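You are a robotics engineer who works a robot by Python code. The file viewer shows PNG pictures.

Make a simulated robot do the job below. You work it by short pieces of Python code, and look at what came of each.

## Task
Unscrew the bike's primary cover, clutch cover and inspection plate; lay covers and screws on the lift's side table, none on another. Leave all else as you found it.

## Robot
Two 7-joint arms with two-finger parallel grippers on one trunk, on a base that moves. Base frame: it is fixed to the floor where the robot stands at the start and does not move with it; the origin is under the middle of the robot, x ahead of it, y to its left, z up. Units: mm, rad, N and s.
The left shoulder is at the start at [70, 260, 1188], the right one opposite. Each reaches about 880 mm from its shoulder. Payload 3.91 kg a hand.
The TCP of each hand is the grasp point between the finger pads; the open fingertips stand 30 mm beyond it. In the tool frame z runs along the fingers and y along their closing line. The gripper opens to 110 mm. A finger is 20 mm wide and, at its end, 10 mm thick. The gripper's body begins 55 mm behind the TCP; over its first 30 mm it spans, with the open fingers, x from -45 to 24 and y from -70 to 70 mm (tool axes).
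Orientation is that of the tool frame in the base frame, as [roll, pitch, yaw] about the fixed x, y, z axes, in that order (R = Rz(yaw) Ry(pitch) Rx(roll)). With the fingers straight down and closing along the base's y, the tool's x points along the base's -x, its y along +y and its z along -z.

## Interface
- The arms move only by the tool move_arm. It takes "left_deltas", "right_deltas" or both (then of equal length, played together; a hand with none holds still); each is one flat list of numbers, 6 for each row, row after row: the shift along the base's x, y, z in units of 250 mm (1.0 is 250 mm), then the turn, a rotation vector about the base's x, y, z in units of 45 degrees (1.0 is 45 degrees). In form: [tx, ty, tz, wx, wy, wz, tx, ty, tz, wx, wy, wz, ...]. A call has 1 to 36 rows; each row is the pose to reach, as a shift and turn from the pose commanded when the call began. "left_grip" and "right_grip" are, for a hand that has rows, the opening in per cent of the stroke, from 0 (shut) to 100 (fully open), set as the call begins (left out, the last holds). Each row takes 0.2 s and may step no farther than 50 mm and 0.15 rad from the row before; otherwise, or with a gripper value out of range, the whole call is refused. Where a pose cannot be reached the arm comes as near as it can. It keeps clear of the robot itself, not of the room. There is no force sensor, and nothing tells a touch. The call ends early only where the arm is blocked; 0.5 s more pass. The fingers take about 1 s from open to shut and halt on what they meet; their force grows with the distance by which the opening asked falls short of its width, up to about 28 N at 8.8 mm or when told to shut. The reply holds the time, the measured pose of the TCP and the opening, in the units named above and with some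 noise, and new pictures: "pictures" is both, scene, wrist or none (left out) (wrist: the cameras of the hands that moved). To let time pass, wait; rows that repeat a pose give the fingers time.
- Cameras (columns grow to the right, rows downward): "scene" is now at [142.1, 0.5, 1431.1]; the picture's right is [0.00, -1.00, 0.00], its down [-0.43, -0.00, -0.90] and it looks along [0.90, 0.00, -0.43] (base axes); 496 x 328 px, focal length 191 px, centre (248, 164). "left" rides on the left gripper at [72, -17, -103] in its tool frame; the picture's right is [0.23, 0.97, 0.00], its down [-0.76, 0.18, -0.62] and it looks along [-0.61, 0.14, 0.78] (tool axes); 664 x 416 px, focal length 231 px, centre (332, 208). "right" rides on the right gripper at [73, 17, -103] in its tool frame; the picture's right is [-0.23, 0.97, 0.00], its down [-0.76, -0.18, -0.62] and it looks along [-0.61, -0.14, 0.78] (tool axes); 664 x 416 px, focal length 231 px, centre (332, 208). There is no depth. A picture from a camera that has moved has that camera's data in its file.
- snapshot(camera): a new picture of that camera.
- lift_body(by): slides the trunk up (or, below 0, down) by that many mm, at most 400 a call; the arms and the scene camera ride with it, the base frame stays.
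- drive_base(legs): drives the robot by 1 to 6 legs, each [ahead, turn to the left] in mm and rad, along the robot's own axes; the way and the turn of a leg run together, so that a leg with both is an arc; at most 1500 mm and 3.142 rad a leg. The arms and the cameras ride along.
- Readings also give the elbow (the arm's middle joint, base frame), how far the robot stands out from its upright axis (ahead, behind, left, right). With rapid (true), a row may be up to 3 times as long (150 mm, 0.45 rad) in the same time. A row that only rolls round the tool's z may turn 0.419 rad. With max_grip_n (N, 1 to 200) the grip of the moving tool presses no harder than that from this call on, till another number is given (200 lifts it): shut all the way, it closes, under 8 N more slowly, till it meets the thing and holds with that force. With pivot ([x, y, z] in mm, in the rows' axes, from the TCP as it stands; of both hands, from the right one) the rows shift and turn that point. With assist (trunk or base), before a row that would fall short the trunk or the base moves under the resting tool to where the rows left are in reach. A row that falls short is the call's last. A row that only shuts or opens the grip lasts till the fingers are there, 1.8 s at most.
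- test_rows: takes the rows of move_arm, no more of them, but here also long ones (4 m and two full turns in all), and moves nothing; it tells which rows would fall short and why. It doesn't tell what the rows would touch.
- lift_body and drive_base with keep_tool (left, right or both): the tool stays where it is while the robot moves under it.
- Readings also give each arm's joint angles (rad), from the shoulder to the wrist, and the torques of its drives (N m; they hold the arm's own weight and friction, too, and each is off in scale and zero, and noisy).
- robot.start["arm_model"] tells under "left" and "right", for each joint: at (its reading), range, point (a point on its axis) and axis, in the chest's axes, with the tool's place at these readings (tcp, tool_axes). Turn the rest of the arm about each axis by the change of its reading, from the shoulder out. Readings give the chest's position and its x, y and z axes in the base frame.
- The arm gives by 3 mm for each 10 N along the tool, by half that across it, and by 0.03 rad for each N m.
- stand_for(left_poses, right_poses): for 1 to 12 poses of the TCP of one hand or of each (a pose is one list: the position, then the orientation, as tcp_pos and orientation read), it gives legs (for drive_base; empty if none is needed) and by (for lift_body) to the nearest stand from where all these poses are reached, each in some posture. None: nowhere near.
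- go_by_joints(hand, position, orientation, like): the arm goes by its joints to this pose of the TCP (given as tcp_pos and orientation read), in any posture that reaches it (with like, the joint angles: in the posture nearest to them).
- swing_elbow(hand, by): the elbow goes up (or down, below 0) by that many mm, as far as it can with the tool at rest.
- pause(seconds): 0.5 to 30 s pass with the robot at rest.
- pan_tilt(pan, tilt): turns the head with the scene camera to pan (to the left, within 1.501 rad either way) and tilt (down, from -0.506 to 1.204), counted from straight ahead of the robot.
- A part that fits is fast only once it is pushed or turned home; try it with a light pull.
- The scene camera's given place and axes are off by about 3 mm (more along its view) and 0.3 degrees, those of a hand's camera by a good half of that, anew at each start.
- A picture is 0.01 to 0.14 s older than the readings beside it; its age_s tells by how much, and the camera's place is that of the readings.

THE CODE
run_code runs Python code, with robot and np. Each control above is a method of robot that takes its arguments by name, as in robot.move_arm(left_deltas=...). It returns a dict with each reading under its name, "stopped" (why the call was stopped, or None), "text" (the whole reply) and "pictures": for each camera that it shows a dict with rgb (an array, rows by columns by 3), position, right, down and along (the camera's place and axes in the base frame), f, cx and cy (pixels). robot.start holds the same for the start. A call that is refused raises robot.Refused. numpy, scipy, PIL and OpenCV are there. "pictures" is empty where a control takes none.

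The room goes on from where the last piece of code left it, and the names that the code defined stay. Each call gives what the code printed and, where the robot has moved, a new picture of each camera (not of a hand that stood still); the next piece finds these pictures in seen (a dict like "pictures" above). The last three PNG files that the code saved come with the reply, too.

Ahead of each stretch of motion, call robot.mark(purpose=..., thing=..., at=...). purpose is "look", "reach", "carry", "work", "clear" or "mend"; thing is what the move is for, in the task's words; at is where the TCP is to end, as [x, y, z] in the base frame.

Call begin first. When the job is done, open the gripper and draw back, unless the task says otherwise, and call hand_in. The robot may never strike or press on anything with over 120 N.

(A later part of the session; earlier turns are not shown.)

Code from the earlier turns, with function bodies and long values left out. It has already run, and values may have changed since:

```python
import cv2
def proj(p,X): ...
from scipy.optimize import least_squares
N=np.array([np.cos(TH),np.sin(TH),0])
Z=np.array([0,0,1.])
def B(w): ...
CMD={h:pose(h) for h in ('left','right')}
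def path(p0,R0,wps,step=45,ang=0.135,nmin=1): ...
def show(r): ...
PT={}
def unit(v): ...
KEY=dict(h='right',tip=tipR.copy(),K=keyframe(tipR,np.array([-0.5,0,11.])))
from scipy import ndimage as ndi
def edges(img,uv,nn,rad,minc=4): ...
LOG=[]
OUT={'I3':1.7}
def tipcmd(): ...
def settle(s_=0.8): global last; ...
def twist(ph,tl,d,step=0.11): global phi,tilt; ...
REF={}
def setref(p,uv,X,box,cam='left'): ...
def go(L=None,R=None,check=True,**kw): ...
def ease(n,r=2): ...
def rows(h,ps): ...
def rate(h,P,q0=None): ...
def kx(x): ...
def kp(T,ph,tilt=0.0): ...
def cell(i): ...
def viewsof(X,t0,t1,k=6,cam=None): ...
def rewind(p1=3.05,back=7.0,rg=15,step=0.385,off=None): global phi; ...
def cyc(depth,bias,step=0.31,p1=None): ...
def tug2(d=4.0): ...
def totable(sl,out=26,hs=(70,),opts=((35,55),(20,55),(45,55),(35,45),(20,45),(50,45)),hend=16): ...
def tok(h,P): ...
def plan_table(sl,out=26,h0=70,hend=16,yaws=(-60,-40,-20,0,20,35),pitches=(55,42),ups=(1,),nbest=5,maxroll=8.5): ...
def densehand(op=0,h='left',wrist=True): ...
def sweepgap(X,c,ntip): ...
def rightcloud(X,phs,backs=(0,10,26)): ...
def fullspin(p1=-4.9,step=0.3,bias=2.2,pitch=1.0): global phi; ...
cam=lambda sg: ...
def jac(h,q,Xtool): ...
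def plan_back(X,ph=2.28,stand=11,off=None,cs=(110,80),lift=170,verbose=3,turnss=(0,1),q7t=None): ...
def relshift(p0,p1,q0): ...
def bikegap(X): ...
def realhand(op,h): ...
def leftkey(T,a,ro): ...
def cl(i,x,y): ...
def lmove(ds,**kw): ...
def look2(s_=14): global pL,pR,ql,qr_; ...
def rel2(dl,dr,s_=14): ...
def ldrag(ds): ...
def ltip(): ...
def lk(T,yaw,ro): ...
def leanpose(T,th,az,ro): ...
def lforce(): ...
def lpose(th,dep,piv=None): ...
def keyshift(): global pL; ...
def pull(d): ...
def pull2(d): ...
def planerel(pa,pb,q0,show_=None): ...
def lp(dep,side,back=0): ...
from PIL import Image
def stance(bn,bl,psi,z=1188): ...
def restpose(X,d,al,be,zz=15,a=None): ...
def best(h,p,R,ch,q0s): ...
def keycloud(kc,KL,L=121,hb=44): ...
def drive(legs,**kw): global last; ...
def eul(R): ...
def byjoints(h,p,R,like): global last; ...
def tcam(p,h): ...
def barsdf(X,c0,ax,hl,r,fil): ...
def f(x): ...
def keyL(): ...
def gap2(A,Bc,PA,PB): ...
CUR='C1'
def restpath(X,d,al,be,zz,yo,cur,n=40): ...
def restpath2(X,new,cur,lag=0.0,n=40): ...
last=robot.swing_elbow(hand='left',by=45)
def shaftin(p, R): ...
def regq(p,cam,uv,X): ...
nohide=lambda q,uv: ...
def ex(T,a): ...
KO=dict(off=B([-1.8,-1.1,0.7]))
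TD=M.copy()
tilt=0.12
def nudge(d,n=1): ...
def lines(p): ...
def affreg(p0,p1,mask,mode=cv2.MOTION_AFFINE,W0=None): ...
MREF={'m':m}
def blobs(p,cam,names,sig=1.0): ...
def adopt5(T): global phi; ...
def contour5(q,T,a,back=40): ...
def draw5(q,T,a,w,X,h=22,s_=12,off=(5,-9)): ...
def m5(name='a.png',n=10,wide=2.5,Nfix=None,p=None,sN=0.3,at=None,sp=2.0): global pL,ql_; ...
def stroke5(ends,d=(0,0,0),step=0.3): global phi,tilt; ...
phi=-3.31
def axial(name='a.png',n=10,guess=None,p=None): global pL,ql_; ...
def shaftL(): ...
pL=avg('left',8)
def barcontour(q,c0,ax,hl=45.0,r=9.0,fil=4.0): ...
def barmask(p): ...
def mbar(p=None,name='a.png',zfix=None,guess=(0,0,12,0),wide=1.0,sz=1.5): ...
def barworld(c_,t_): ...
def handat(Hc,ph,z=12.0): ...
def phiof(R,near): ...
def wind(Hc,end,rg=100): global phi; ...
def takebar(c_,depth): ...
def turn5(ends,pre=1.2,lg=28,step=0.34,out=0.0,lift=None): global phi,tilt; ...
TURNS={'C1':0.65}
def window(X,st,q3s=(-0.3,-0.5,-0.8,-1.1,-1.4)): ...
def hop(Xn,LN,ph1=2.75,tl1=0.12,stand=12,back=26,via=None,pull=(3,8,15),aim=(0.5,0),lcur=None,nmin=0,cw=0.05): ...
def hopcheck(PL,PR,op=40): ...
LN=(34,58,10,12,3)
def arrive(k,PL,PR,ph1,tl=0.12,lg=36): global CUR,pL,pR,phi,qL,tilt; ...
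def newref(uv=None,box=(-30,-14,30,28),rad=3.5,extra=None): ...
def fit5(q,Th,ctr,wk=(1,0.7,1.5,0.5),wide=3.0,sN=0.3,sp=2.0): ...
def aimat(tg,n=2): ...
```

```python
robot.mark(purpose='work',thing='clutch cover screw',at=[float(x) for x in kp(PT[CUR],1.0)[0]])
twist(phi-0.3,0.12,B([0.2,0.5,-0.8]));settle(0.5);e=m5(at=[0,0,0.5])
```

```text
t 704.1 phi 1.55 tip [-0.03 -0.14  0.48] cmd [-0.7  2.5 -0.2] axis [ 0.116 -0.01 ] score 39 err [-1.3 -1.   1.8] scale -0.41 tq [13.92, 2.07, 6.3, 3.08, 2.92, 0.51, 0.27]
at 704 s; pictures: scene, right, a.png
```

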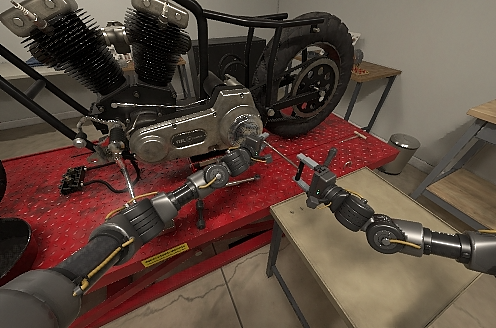

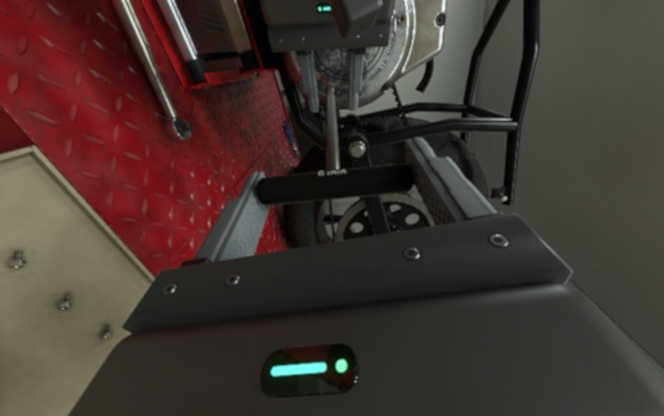

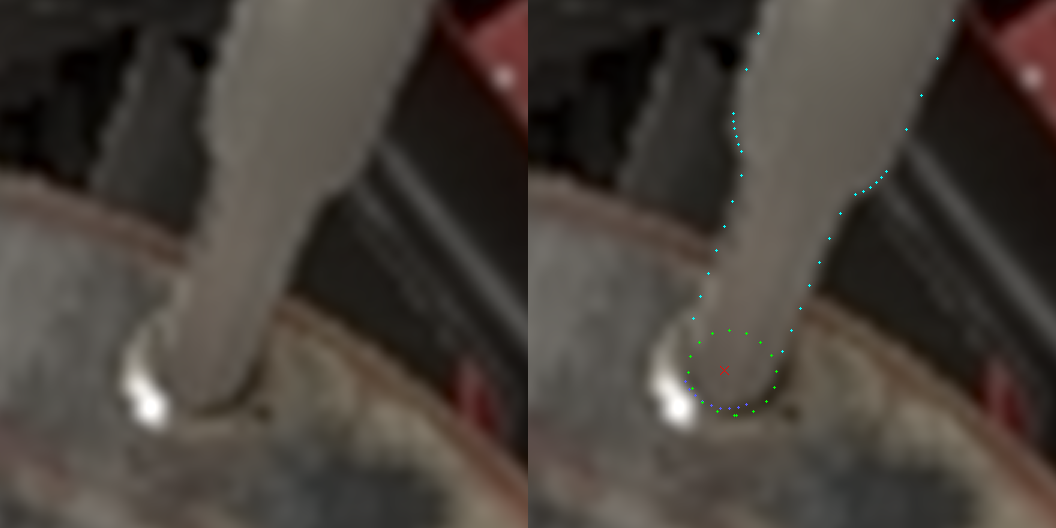

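```python
twist(phi-0.45,0.12,B([0.6,0.3,-0.6]));settle(0.5);e=m5(at=[0,0,0.3])
```

```text
t 706.3 phi 1.10 tip [-0.05  0.32 -0.41] cmd [-0.1  2.8 -0.8] axis [ 0.116 -0.01 ] score 38 err [-1.5 -1.1  1.8] scale -0.29 tq [14.11, 1.66, 6.54, 3.04, 3.05, 0.54, 0.27]
at 706 s; pictures: scene, right, a.png
```

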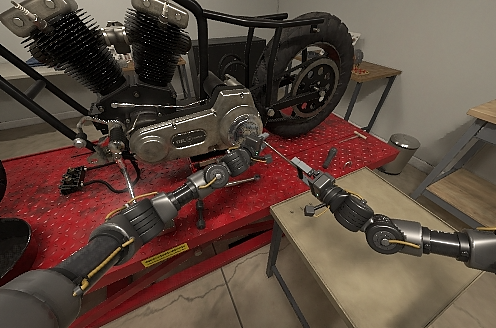

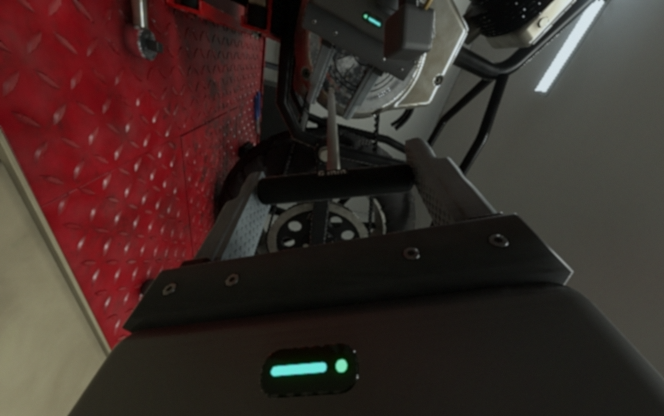

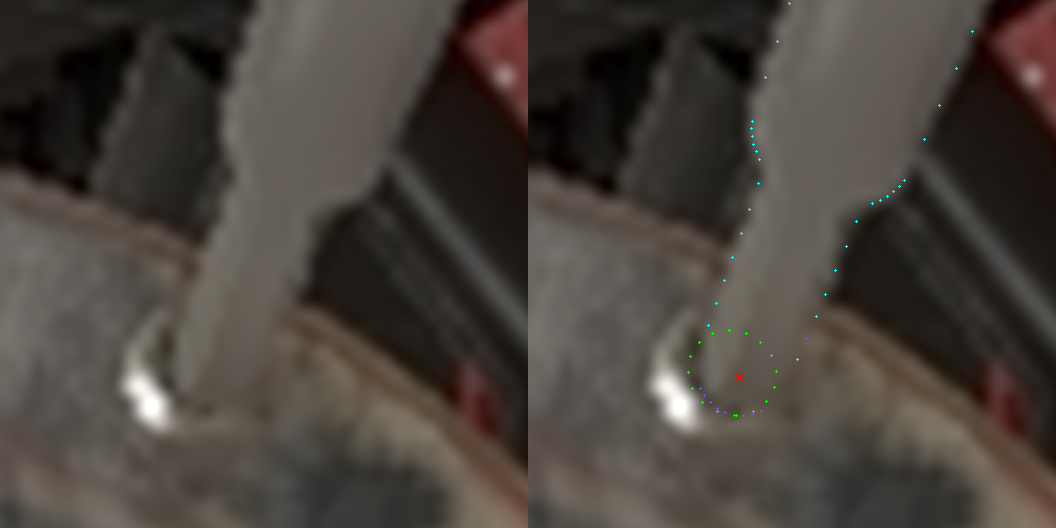

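```python
twist(phi-0.4,0.12,B([0.5,-1.2,0.8]));settle(0.5);e=m5(at=[0,0,0])
```

```text
t 708.0 phi 0.70 tip [-0.05  1.23 -0.91] cmd [ 0.4  1.6 -0. ] axis [ 0.126 -0.016] score 38 err [-2.1 -0.6 -0.1] scale -0.55 tq [14.08, 2.05, 6.22, 2.58, 3.03, 0.36, 0.25]
at 708 s; pictures: scene, right, a.png
```

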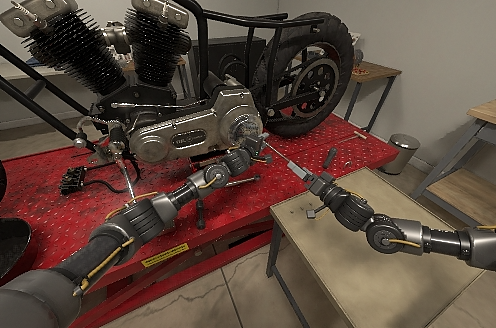

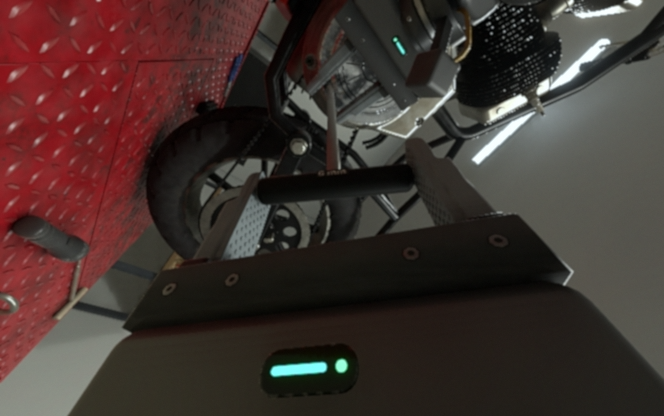

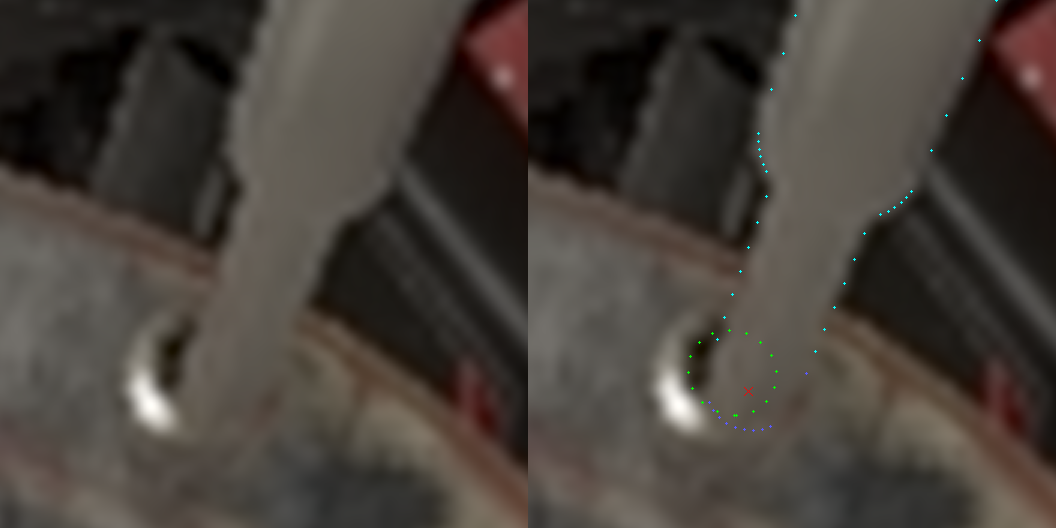

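```python
def relean(tg,ph1,td1,tl1,first=(1.5,4)):
    global TD,phi,tilt
    T0=tipcmd();p0,R0=CMD['right'];P=[(p0-d*N,R0) for d in first];T0=T0-(first[-1] if first else 0)*N
    l0=tilt*TD;l1=tl1*td1;Tg=PT[CUR]+B(tg);n=int(np.ceil(max(abs(ph1-phi)/0.3,np.linalg.norm(l1-l0)/0.05)))+1
    for t in ease(n,1):
        l=l0+(l1-l0)*t;TD=unit(l) if np.linalg.norm(l)>1e-6 else td1;P.append(kp(T0+(Tg-T0)*t,phi+(ph1-phi)*t,np.linalg.norm(l)))
    TD=td1;go(R=P,rapid=True,quiet=True);phi=ph1;tilt=tl1;settle(0.5)
robot.mark(purpose='mend',thing='key tip into the clutch cover screw',at=[float(x) for x in kp(PT[CUR],2.0)[0]])
adopt_=KEY['tip'].copy();relean([-6,0.5,0.5],2.0,Z.copy(),0.16);KO['off']=np.zeros(3);e=m5(wide=6,sp=5);show(last)
```

```text
weak match 0.8473396426266477
t 710.8 phi 2.00 tip [-6.03  2.59  1.81] cmd [-6.   0.5  0.5] axis [0.018 0.151] score 39 err [ 0.4 -1.6  1.1] scale -0.82 tq [12.46, 2.91, 5.09, 4.5, 2.36, 0.8, 0.25]
t=710.8 stopped=None
 left W=[ 880.6 -399.   979.7] err=[-0.6  0.4 -0.6] rot=[ 0.002 -0.002 -0.002] grip=39.1 q=[ 0.94  0.17 -1.04  1.29  0.04 -0.48  2.32]
 right W=[ 673.  -411.2  937.7] err=[ 0.4 -1.6  1.1] rot=[-0.006  0.     0.005] grip=90.0 q=[ 0.76  0.67 -1.57  1.87  0.87 -0.28  2.7 ]
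at 711 s; pictures: scene, right, a.png
```

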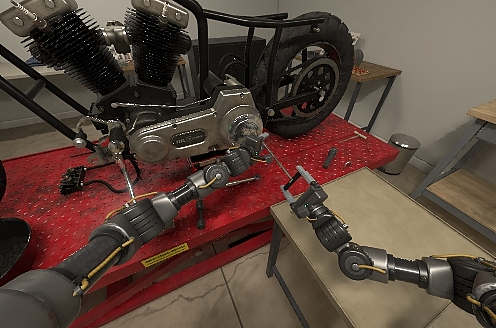

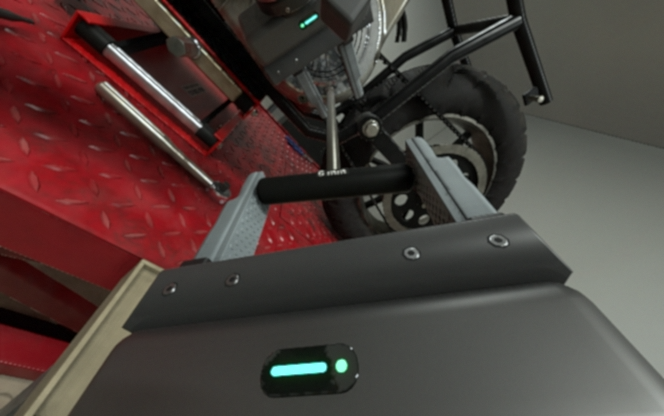

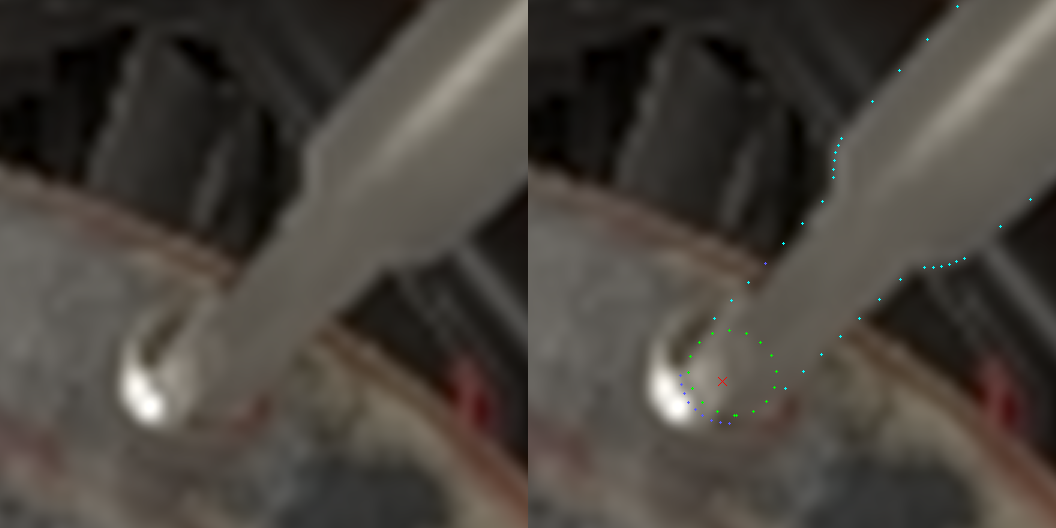

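```python
e=m5(p=pL,at=[-4.3,1.8,1.4],name=None);aimat([-1.3,0,1.0]);e=m5()
```

```text
weak match 0.8473396426266477
t 710.8 phi 2.00 tip [-4.34  1.84  1.22] cmd [-6.   0.5  0.5] axis [0.015 0.146] score 35 err [ 0.4 -1.6  1.1] scale -0.82 tq [12.46, 2.91, 5.09, 4.5, 2.36, 0.8, 0.25]
tip in tool [  4.3  -0.6 247.8]
t 712.1 phi 2.00 tip [-1.35 -1.    1.12] cmd [-1.3 -0.   1. ] axis [0.004 0.147] score 36 err [-1.4 -0.   0.8] scale -0.85 tq [12.89, 2.3, 4.97, 4.61, 2.35, 0.81, 0.26]
at 712 s; pictures: scene, a.png
```

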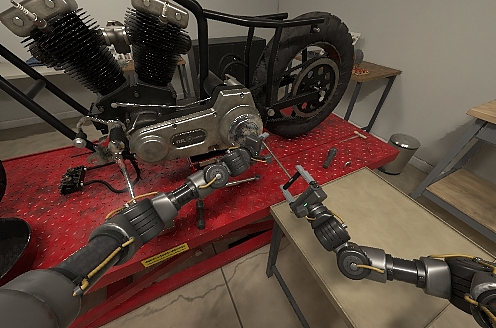

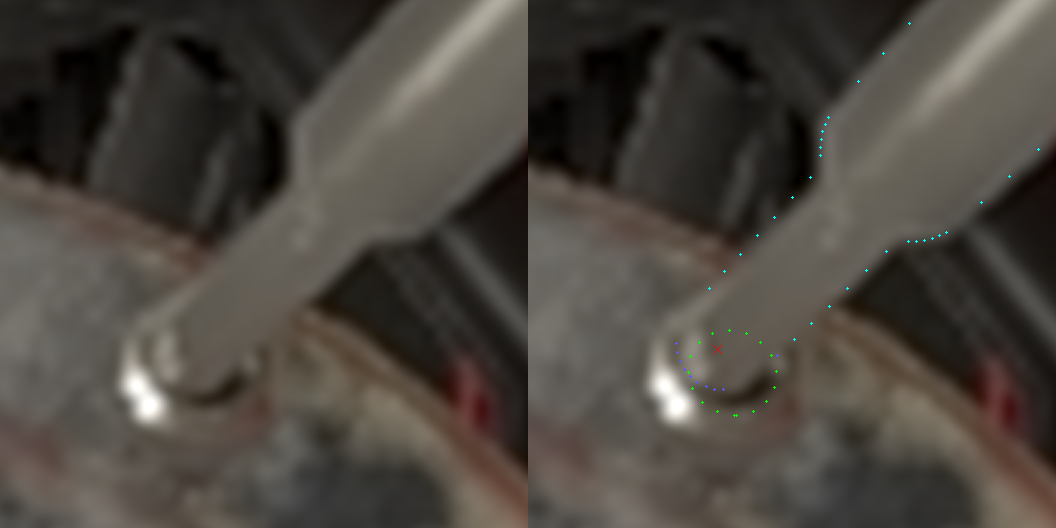

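```python
def ridgemask(p,c,half=(70,60),th=-0.35):
    l=lines(p);m=ndi.binary_dilation(ndi.binary_opening(l<th,structure=np.ones((1,2))),iterations=2);k=np.zeros_like(m);x,y=int(c[0]),int(c[1]);k[y-half[1]:y+half[1],x-half[0]:x+half[0]]=1;return m&k
m=np.zeros((416,664),np.uint8);m[218:240,300:345]=1;m[186:200,303:322]=1;m[200:222,345:362]=1
cv2.fillPoly(m,[np.array([[150,210],[470,256],[470,416],[150,416]],np.int32)],0);MREF['m']=m>0
robot.mark(purpose='work',thing='clutch cover screw',at=[float(x) for x in kp(PT[CUR],1.0)[0]])
T0=tipcmd();go(R=[kp(T0+B(d),phi,tilt) for d in ([0.8,0.7,0],[1.9,0.7,0],[2.1,0.7,-2.5],[2.3,0.7,-6])],quiet=True);settle(0.5);e=m5(at=[0.3,0,0])
```

```text
weak match 0.8347313753784197
t 713.8 phi 2.00 tip [ 0.29  2.29 -2.86] cmd [ 1.   0.7 -5. ] axis [0.016 0.153] score 32 err [-1.6 -1.4  1.1] scale -0.06 tq [13.07, 2.69, 5.03, 4.59, 2.31, 0.75, 0.28]
at 714 s; pictures: scene, right, a.png
```

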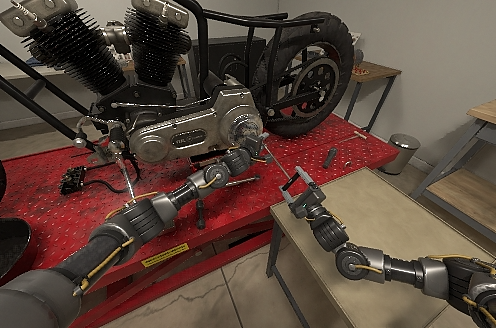

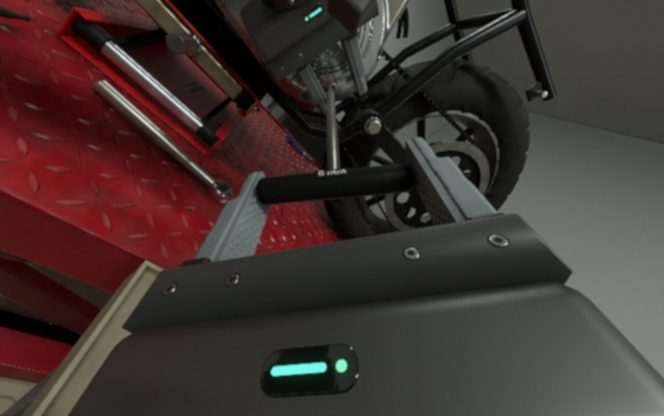

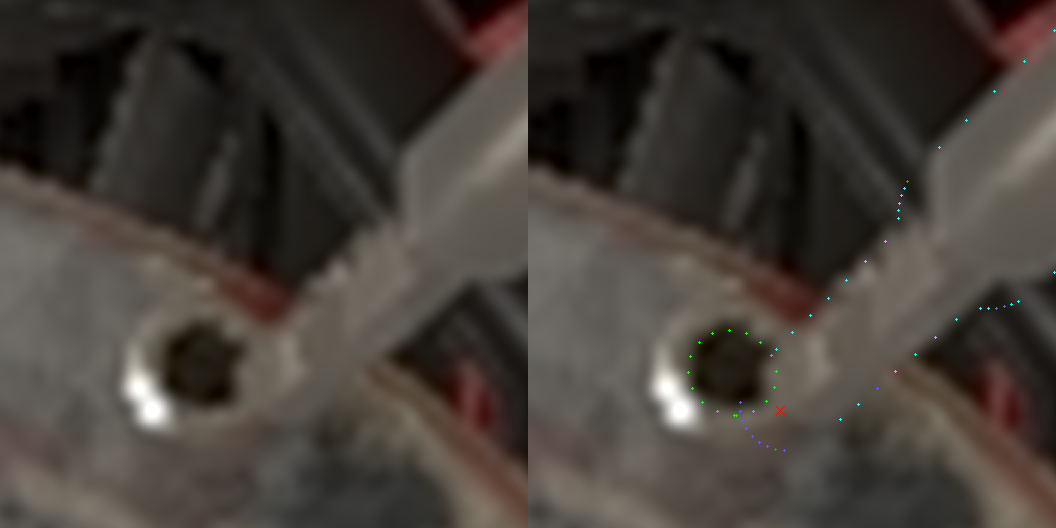

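```python
e=m5(p=pL,at=[0,0,-5],wide=3,name='b.png')
T0=tipcmd();go(R=[kp(T0+B(d),phi,tilt) for d in ([-1.5,0,1],[-1.5,0,6.8])],quiet=True);settle(0.5);e=m5(at=[-1.5,0,1.5],wide=3)
```

```text
weak match 0.8347313753784197
t 713.8 phi 2.00 tip [-0.02  0.58 -4.67] cmd [ 1.   0.7 -5. ] axis [0.009 0.148] score 38 err [-1.6 -1.4  1.1] scale -0.06 tq [13.07, 2.69, 5.03, 4.59, 2.31, 0.75, 0.28]
t 715.0 phi 2.00 tip [-1.52  0.55  2.22] cmd [-0.5  0.7  1.8] axis [0.008 0.147] score 40 err [-0.5 -1.8 -0.5] scale -0.25 tq [12.31, 1.86, 5.01, 4.4, 2.32, 0.81, 0.28]
at 715 s; pictures: scene, right, b.png, a.png
```

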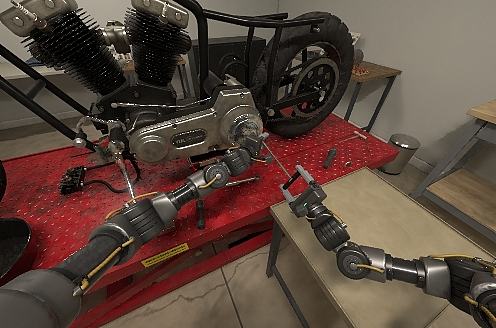

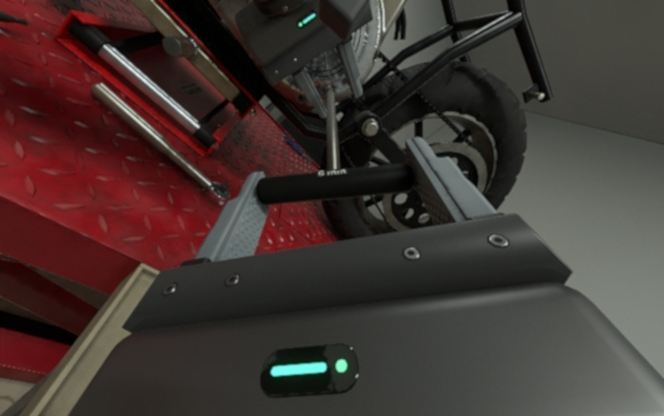

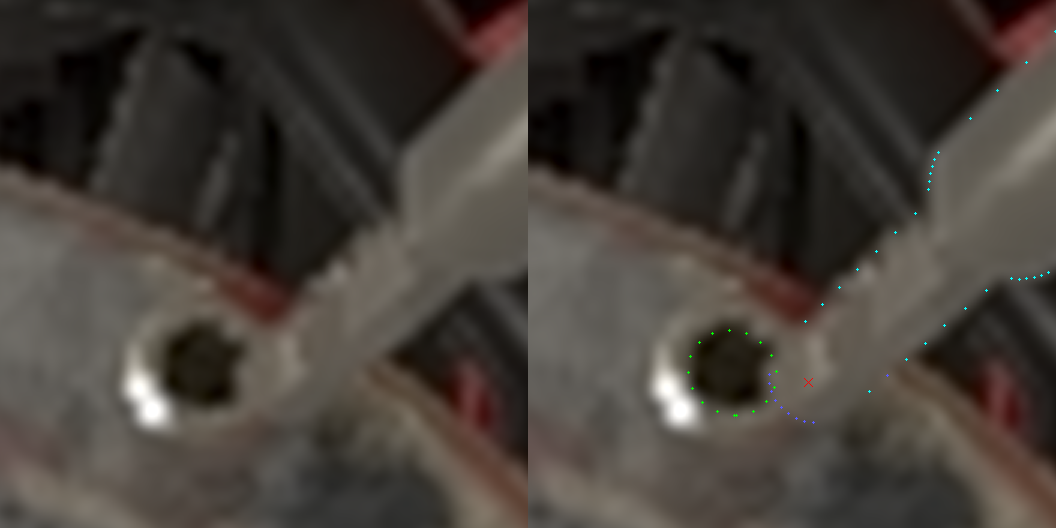

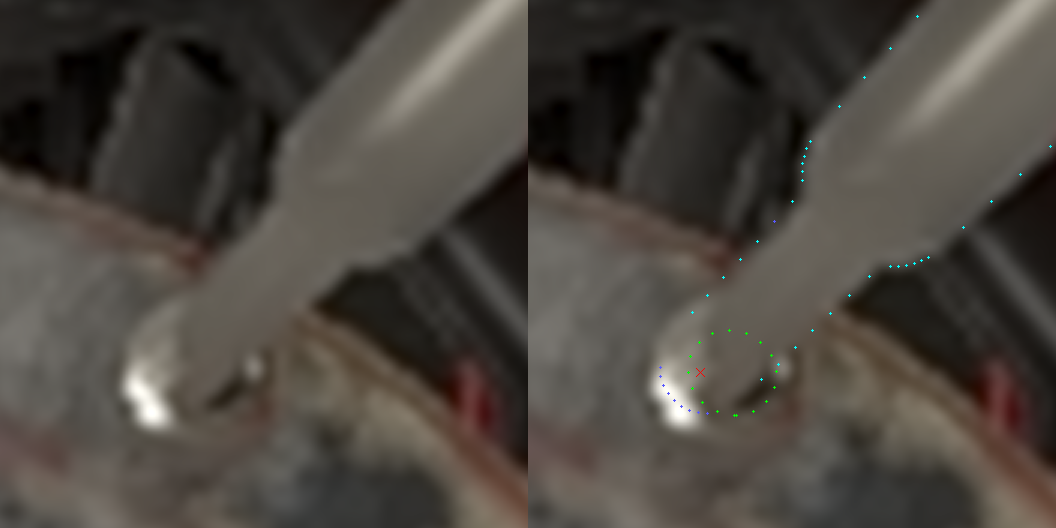

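```python
T0=tipcmd();go(R=[kp(T0+B(d),phi,tilt) for d in ([1.0,-0.7,-0.3],[2.8,-0.7,-0.6],[3.0,-0.7,-4],[3.0,-0.7,-7.5])],quiet=True);settle(0.5);e=m5(at=[0.3,0,-0.5],wide=4,sp=4)
```

```text
t 716.7 phi 2.00 tip [ 0.27 -0.31 -0.02] cmd [ 2.5 -0.  -5.7] axis [0.009 0.168] score 33 err [-2.5 -0.9  2.2] scale -0.66 tq [12.34, 1.66, 4.33, 4.08, 1.11, 0.37, 0.23]
at 717 s; pictures: scene, right, a.png
```

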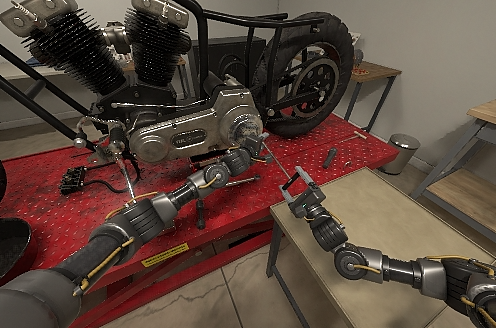

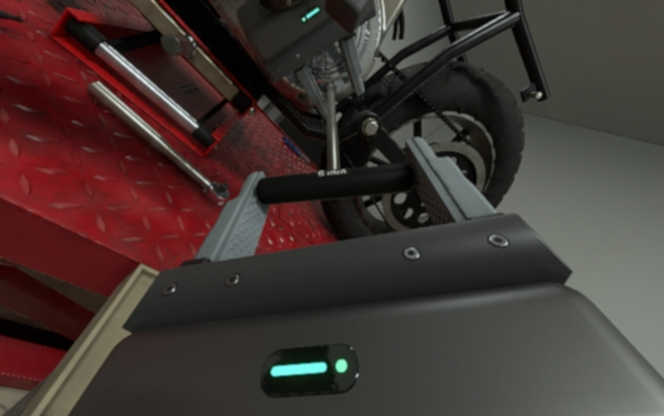

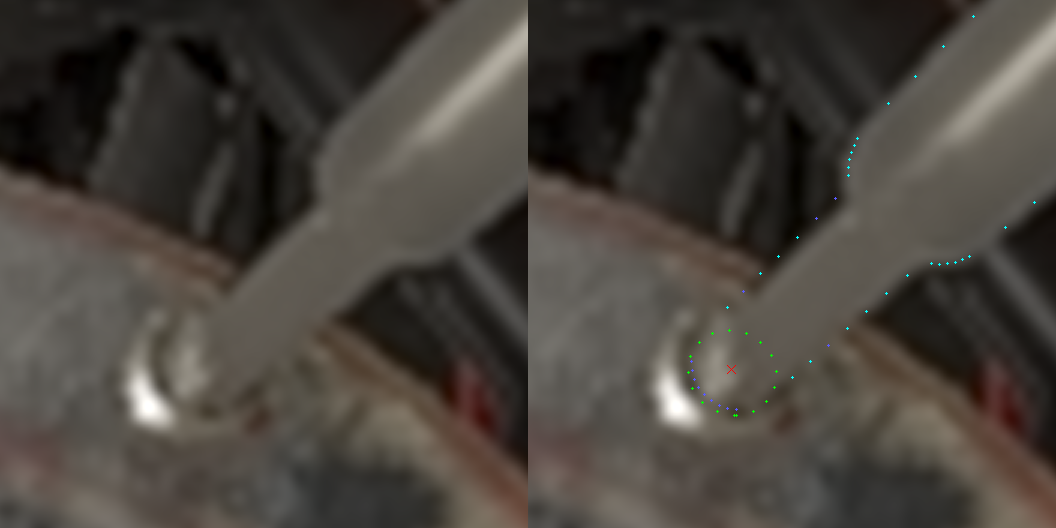

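```python
twist(phi-0.6,0.11,B([1.2,0,0.5]));settle(0.5);e=m5(at=[1,0,0],wide=3,sp=3)
```

```text
t 718.9 phi 1.40 tip [0.98 0.81 0.79] cmd [ 3.7 -0.  -5.2] axis [0.013 0.12 ] score 42 err [ 0.1 -1.2  1.3] scale -0.77 tq [11.89, 3.12, 3.91, 3.1, 1.44, 0.06, 0.27]
at 719 s; pictures: scene, right, a.png
```

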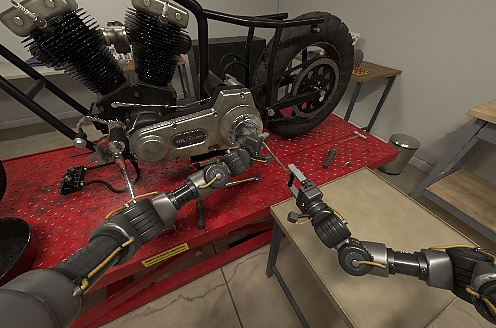

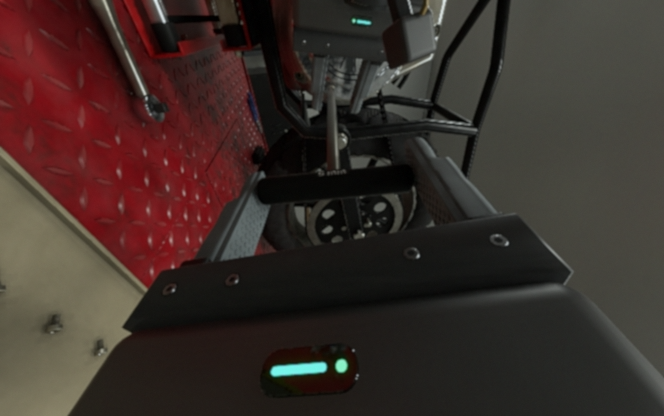

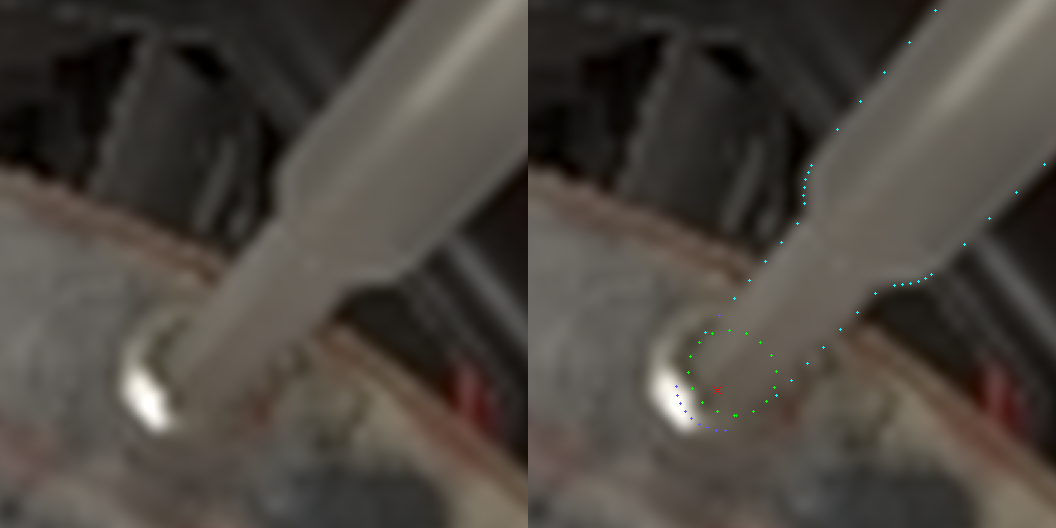

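```python
def firststroke(ends,Na=5.6,Nb=5.0,step=0.32):
    global phi,tilt
    T0=tipcmd();p0=phi;X=PT[CUR]
    for end in ends:
        P=[];n=int(np.ceil((p0-end)/step))+2
        for t in ease(n,2):
            ph=p0+(end-p0)*t;u=min(1,(p0-ph)/0.8)
            P.append(kp(T0+(X+Na*N-T0)*u+(Nb-Na)*t*N,ph,tilt*(1-u)))
        if 'every row' in robot.test_rows(right_deltas=rows('right',P))['text']:
            a=rate('right',P)
            if a['maxstep']<0.5 or end==ends[-1]: break
    else: raise RuntimeError('reach')
    print(a);go(R=P,rapid=True,quiet=True);phi=end;tilt=0.0;TURNS[CUR]=(p0-end)/2/np.pi;settle(0.5)
firststroke([-3.8,-3.7,-3.6,-3.5,-3.3]);e=m5(at=[3,0,0],wide=3,sp=3);print(TURNS)
```

```text
{'n': 19, 'err': np.float64(0.0), 'marg': np.float64(0.21), 'travel': np.float64(5.1), 'maxstep': np.float64(0.3), 'q': array([ 1.29,  0.64, -2.18,  2.01,  1.09, -0.66, -2.9 ])}
t 723.6 phi -3.80 tip [ 2.97 -0.19 -0.41] cmd [ 5. -0.  0.] axis [ 0.003 -0.008] score 42 err [-2.3 -0.3  0.3] scale -0.75 tq [15.66, 0.65, 6.0, 1.25, 3.24, 0.39, 0.26]
{'C1': np.float64(1.6628655010999518), 'C2': 0.8276057040778557}
at 724 s; pictures: scene, right, a.png
```

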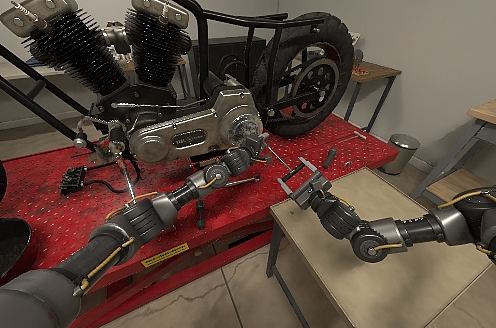

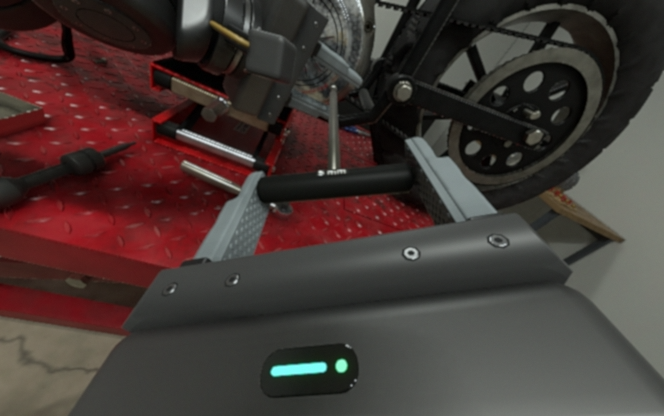

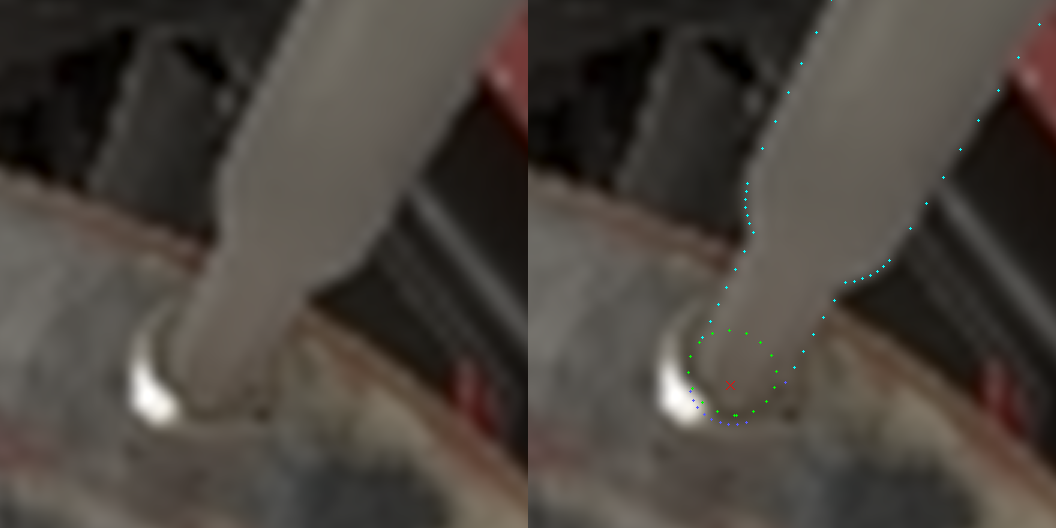

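```python
OUT['C2']=0.9;TD=Z.copy()
for ph1 in (2.0,1.9,1.8):
    PL,PR=hop(PT['C3'],LN,ph1=ph1,tl1=0.16,aim=(0,2));a=rate('right',PR);print(ph1,a)
    if a['q'][6]<2.97 and a['maxstep']<0.55: break
hopcheck(PL,PR)
```

```text
2.0 {'n': 20, 'err': np.float64(0.0), 'marg': np.float64(0.1), 'travel': np.float64(5.5), 'maxstep': np.float64(0.36), 'q': array([ 1.01,  0.58, -1.79,  2.18,  1.16, -0.63,  2.44])}
every row is in reach
R {'n': 20, 'err': np.float64(0.0), 'marg': np.float64(0.1), 'travel': np.float64(5.5), 'maxstep': np.float64(0.36), 'q': array([ 1.01,  0.58, -1.79,  2.18,  1.16, -0.63,  2.44])}
L {'n': 20, 'err': np.float64(0.0), 'marg': np.float64(0.51), 'travel': np.float64(0.6), 'maxstep': np.float64(0.03), 'q': array([ 1.01,  0.32, -0.9 ,  1.61, -0.23, -0.7 ,  2.5 ])}
left-bike [9, 9, 9, 11, 15, 18, 21, 23, 24, 25, 26, 26, 25, 24, 22, 21, 18, 15, 12, 11]
tip-bike [0, 0, 3, 6, 9, 12, 15, 17, 19, 20, 21, 21, 20, 19, 18, 16, 14, 11, 8, 7]
left-shaft [20, 20, 20, 20, 20, 20, 20, 20, 20, 20, 20, 20, 20, 20, 21, 21, 21, 21, 21, 21] hands 50
at 724 s; pictures: scene
```

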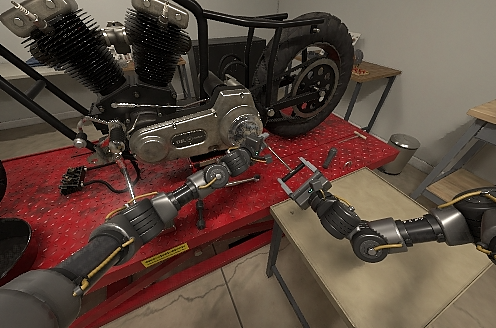

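```python
arrive('C3',PL,PR,2.0,tl=0.16)
```

```text
t=728.6 stopped=None
 left W=[ 879.4 -339.1 1080.7] err=[-0.6  0.9  0.1] rot=[ 0.003 -0.003 -0.   ] grip=39.1 q=[ 1.01  0.32 -0.9   1.61 -0.24 -0.7   2.49]
 right W=[ 662.8 -350.8 1039.6] err=[-0.9  0.   1.4] rot=[-0.001 -0.001  0.001] grip=90.0 q=[ 1.    0.58 -1.78  2.18  1.17 -0.63  2.43]
predicted [331.  206.5]
at 729 s; pictures: scene, right, left, a.png
```

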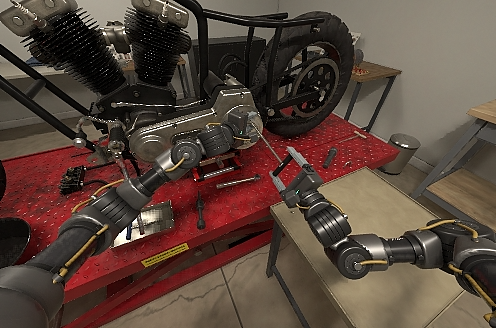

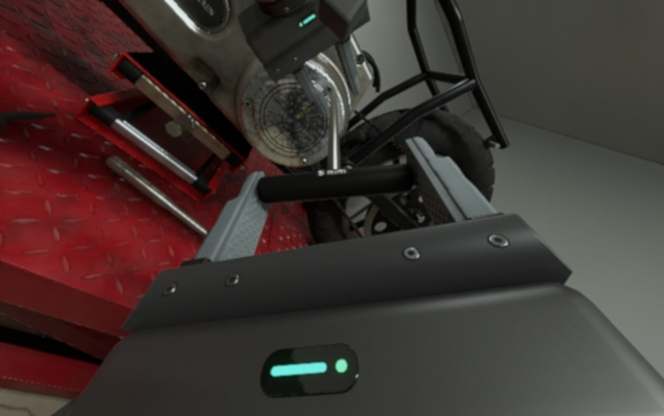

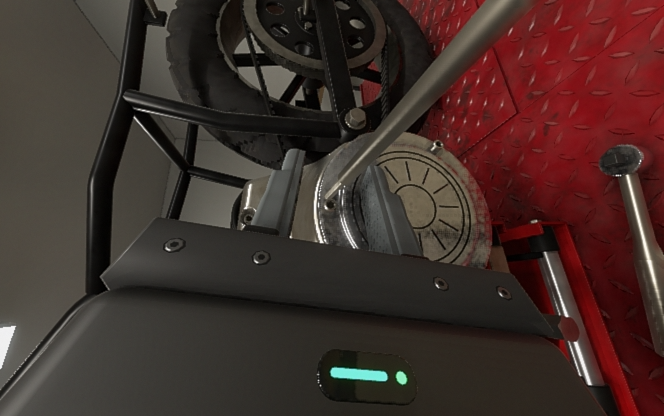

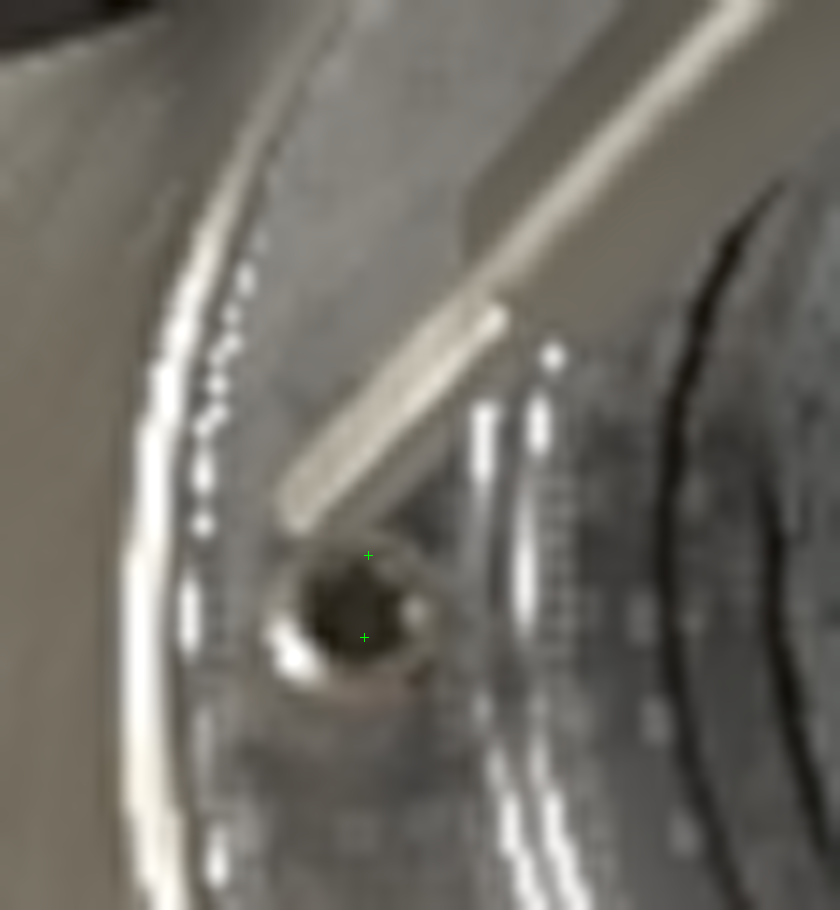

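```python
def freemask(c,q):
    m=np.ones((416,664),np.uint8)
    for poly in ([(282,142),(312,144),(297,242),(236,232)],[(364,158),(390,160),(430,262),(360,256),(354,190)],[(100,205),(160,210),(560,282),(664,330),(664,416),(0,416),(0,330)]): cv2.fillPoly(m,[np.array(poly,np.int32)],0)
    X=PT[CUR];pts=proj(q,np.array([X+B(d) for d in ([0,0,7],[0,7,0],[0,0,-8],[-30,0,-14],[-110,0,-28],[-110,0,8],[-30,0,9],[-30,-8,0])]))
    cv2.fillConvexPoly(m,cv2.convexHull(pts.round().astype(np.int32)),0);return cv2.erode(m,np.ones((3,3)))>0
newref();MREF['m']=freemask(MREF['c'],REF['left']['q'])&ridgemask(pL,MREF['c']+[60,-5],half=(80,55));print(MREF['m'].sum())
KO['off']=np.zeros(3);e=m5(p=pL,wide=6,sp=5,at=[-12.6,0,2],name='c.png')
im=np.asarray(pL['rgb']).astype(np.uint8).copy();im[MREF['m']]=(0,255,0);Image.fromarray(im[100:280,230:500]).resize((810,540)).save('a.png')
```

```text
socket [330.38 205.  ]
ref shift [-0.6 -1.5]
5427
t 728.6 phi 2.00 tip [-12.58  -1.31   3.9 ] cmd [-12.  -0.   2.] axis [-0.002  0.161] score 31 err [-0.9  0.   1.4] scale 0.00 tq [13.35, -0.01, 5.05, 3.88, 1.47, 0.94, 0.24]
at 729 s; pictures: b.png, c.png, a.png
```

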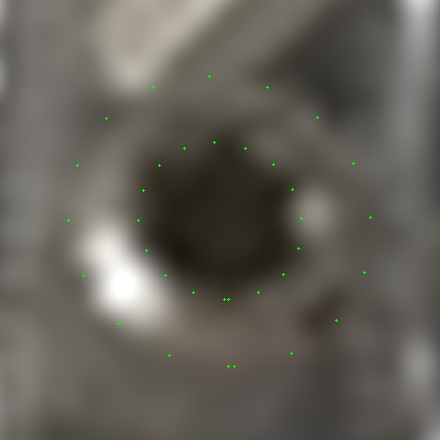

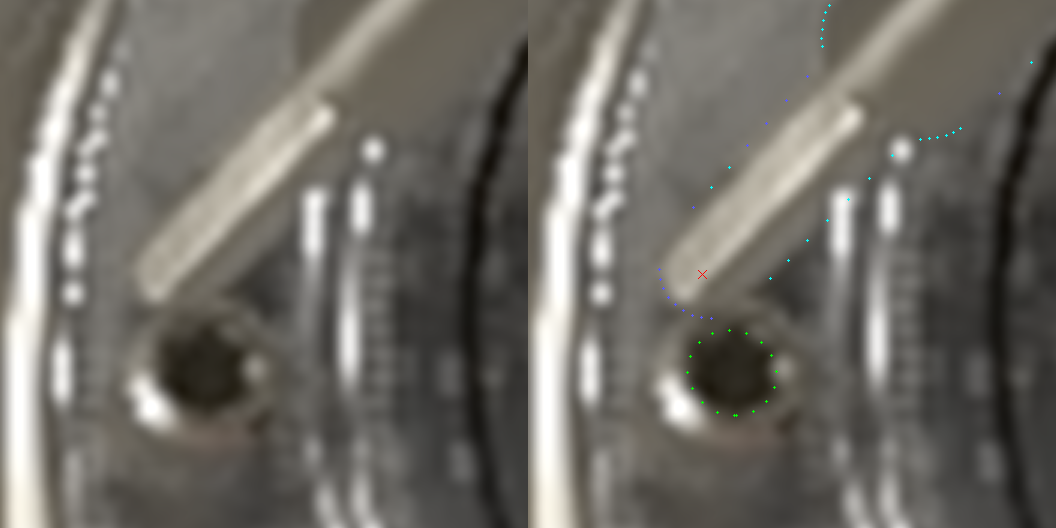

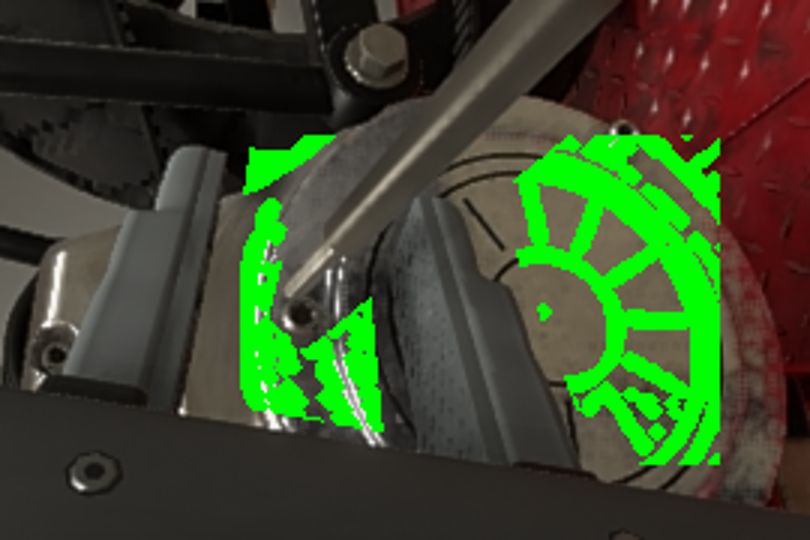

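```python
def deepen(dn):
    """move the screw's place along the left camera's ray by dn in depth"""
    q=REF['left']['q'];v=PT[CUR]-q['position'];PT[CUR]=PT[CUR]+v*dn/(v@N)
    for L_ in LOG[-1:]: pass
def aimat(tg,n=2):
    """move the last measured tip to tg (W offsets from the screw); the depth of the key in the hand is kept"""
    T=LOG[-1]['T'];dz=(T-tipcmd())@N;adopt5(T-dz*N);KO['off']=dz*N;p0,R0=CMD['right'];pe,Re=kp(PT[CUR]+B(tg)-dz*N,phi,tilt)
    go(R=path(p0,R0,[(pe,Re)],nmin=n),quiet=True);settle(0.5)
PT['C3']=PT['C3']+0.7*N;setref(pL,MREF['c'],PT['C3'],(225,90,282,190));e=m5(p=pL,wide=3,sp=5,at=[-13.4,-1,4],name=None)
aimat([-1.8,0,1.8]);e=m5()
```

```text
ref shift [-0.4 -1.8]
t 728.6 phi 2.00 tip [-13.37  -1.04   4.09] cmd [-12.7  -0.    2. ] axis [-0.001  0.162] score 30 err [-0.9  0.   1.4] scale 0.00 tq [13.35, -0.01, 5.05, 3.88, 1.47, 0.94, 0.24]
tip in tool [  4.2   1.7 248.2]
t 729.9 phi 2.00 tip [-1.77  1.1   2.07] cmd [-1.1 -0.   1.8] axis [0.006 0.158] score 37 err [ 1.2 -0.   0.6] scale 0.04 tq [13.59, 0.32, 5.21, 3.65, 1.62, 0.92, 0.27]
at 730 s; pictures: scene, right, a.png
```

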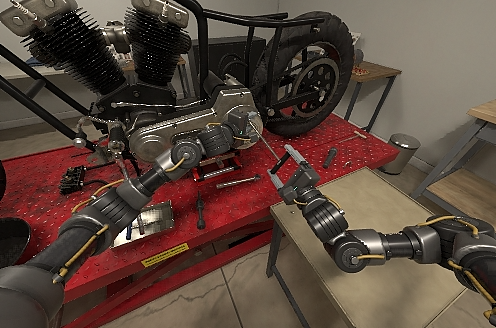

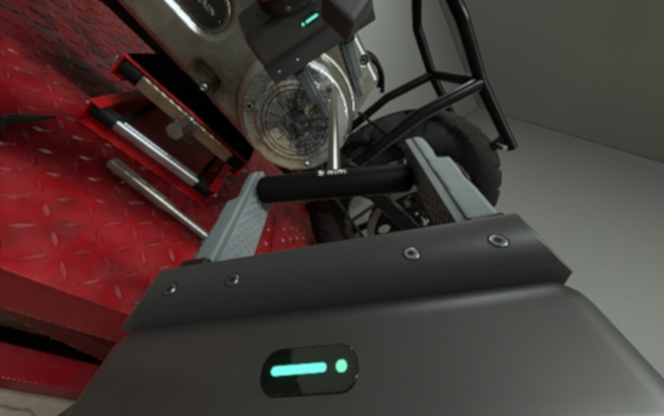

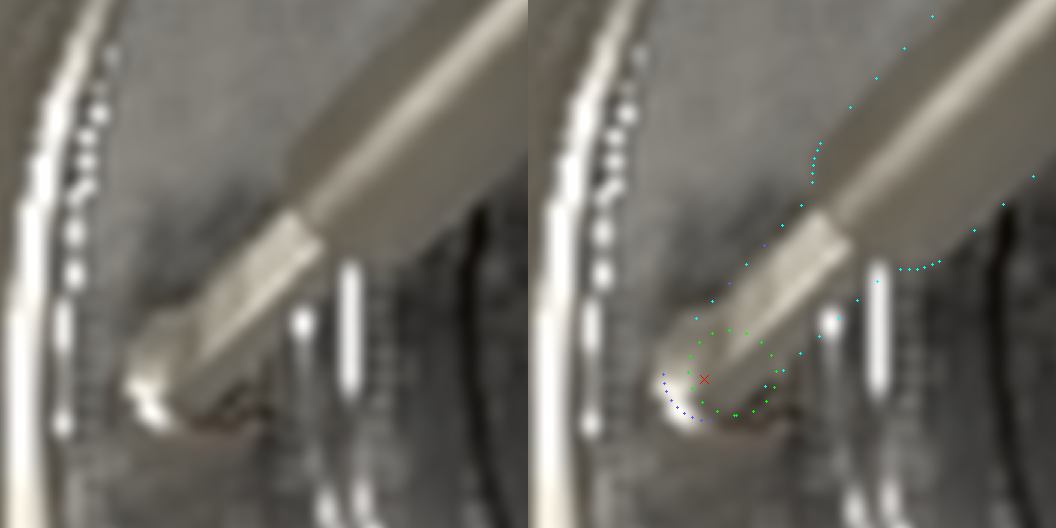

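```python
def land(dn,dm,dz=-7.2):
    robot.mark(purpose='work',thing=('clutch' if CUR[0]=='C' else 'primary')+' cover screw',at=[float(x) for x in kp(PT[CUR],0.0)[0]])
    T0=tipcmd();go(R=[kp(T0+B(d),phi,tilt) for d in ([dn*0.3,dm,-0.2],[dn-0.2,dm,-0.5],[dn,dm,dz*0.55],[dn,dm,dz])],quiet=True);settle(0.5);return m5(at=[0.3,0,-0.5],wide=4,sp=4)
e=land(2.7,-0.8)
```

```text
t 731.5 phi 2.00 tip [0.31 0.2  0.52] cmd [ 1.6 -0.8 -5.4] axis [0.008 0.178] score 34 err [-1.4 -0.8  2.1] scale -0.10 tq [12.25, -0.26, 4.07, 3.26, 0.83, 0.37, 0.26]
at 731 s; pictures: scene, right, a.png
```

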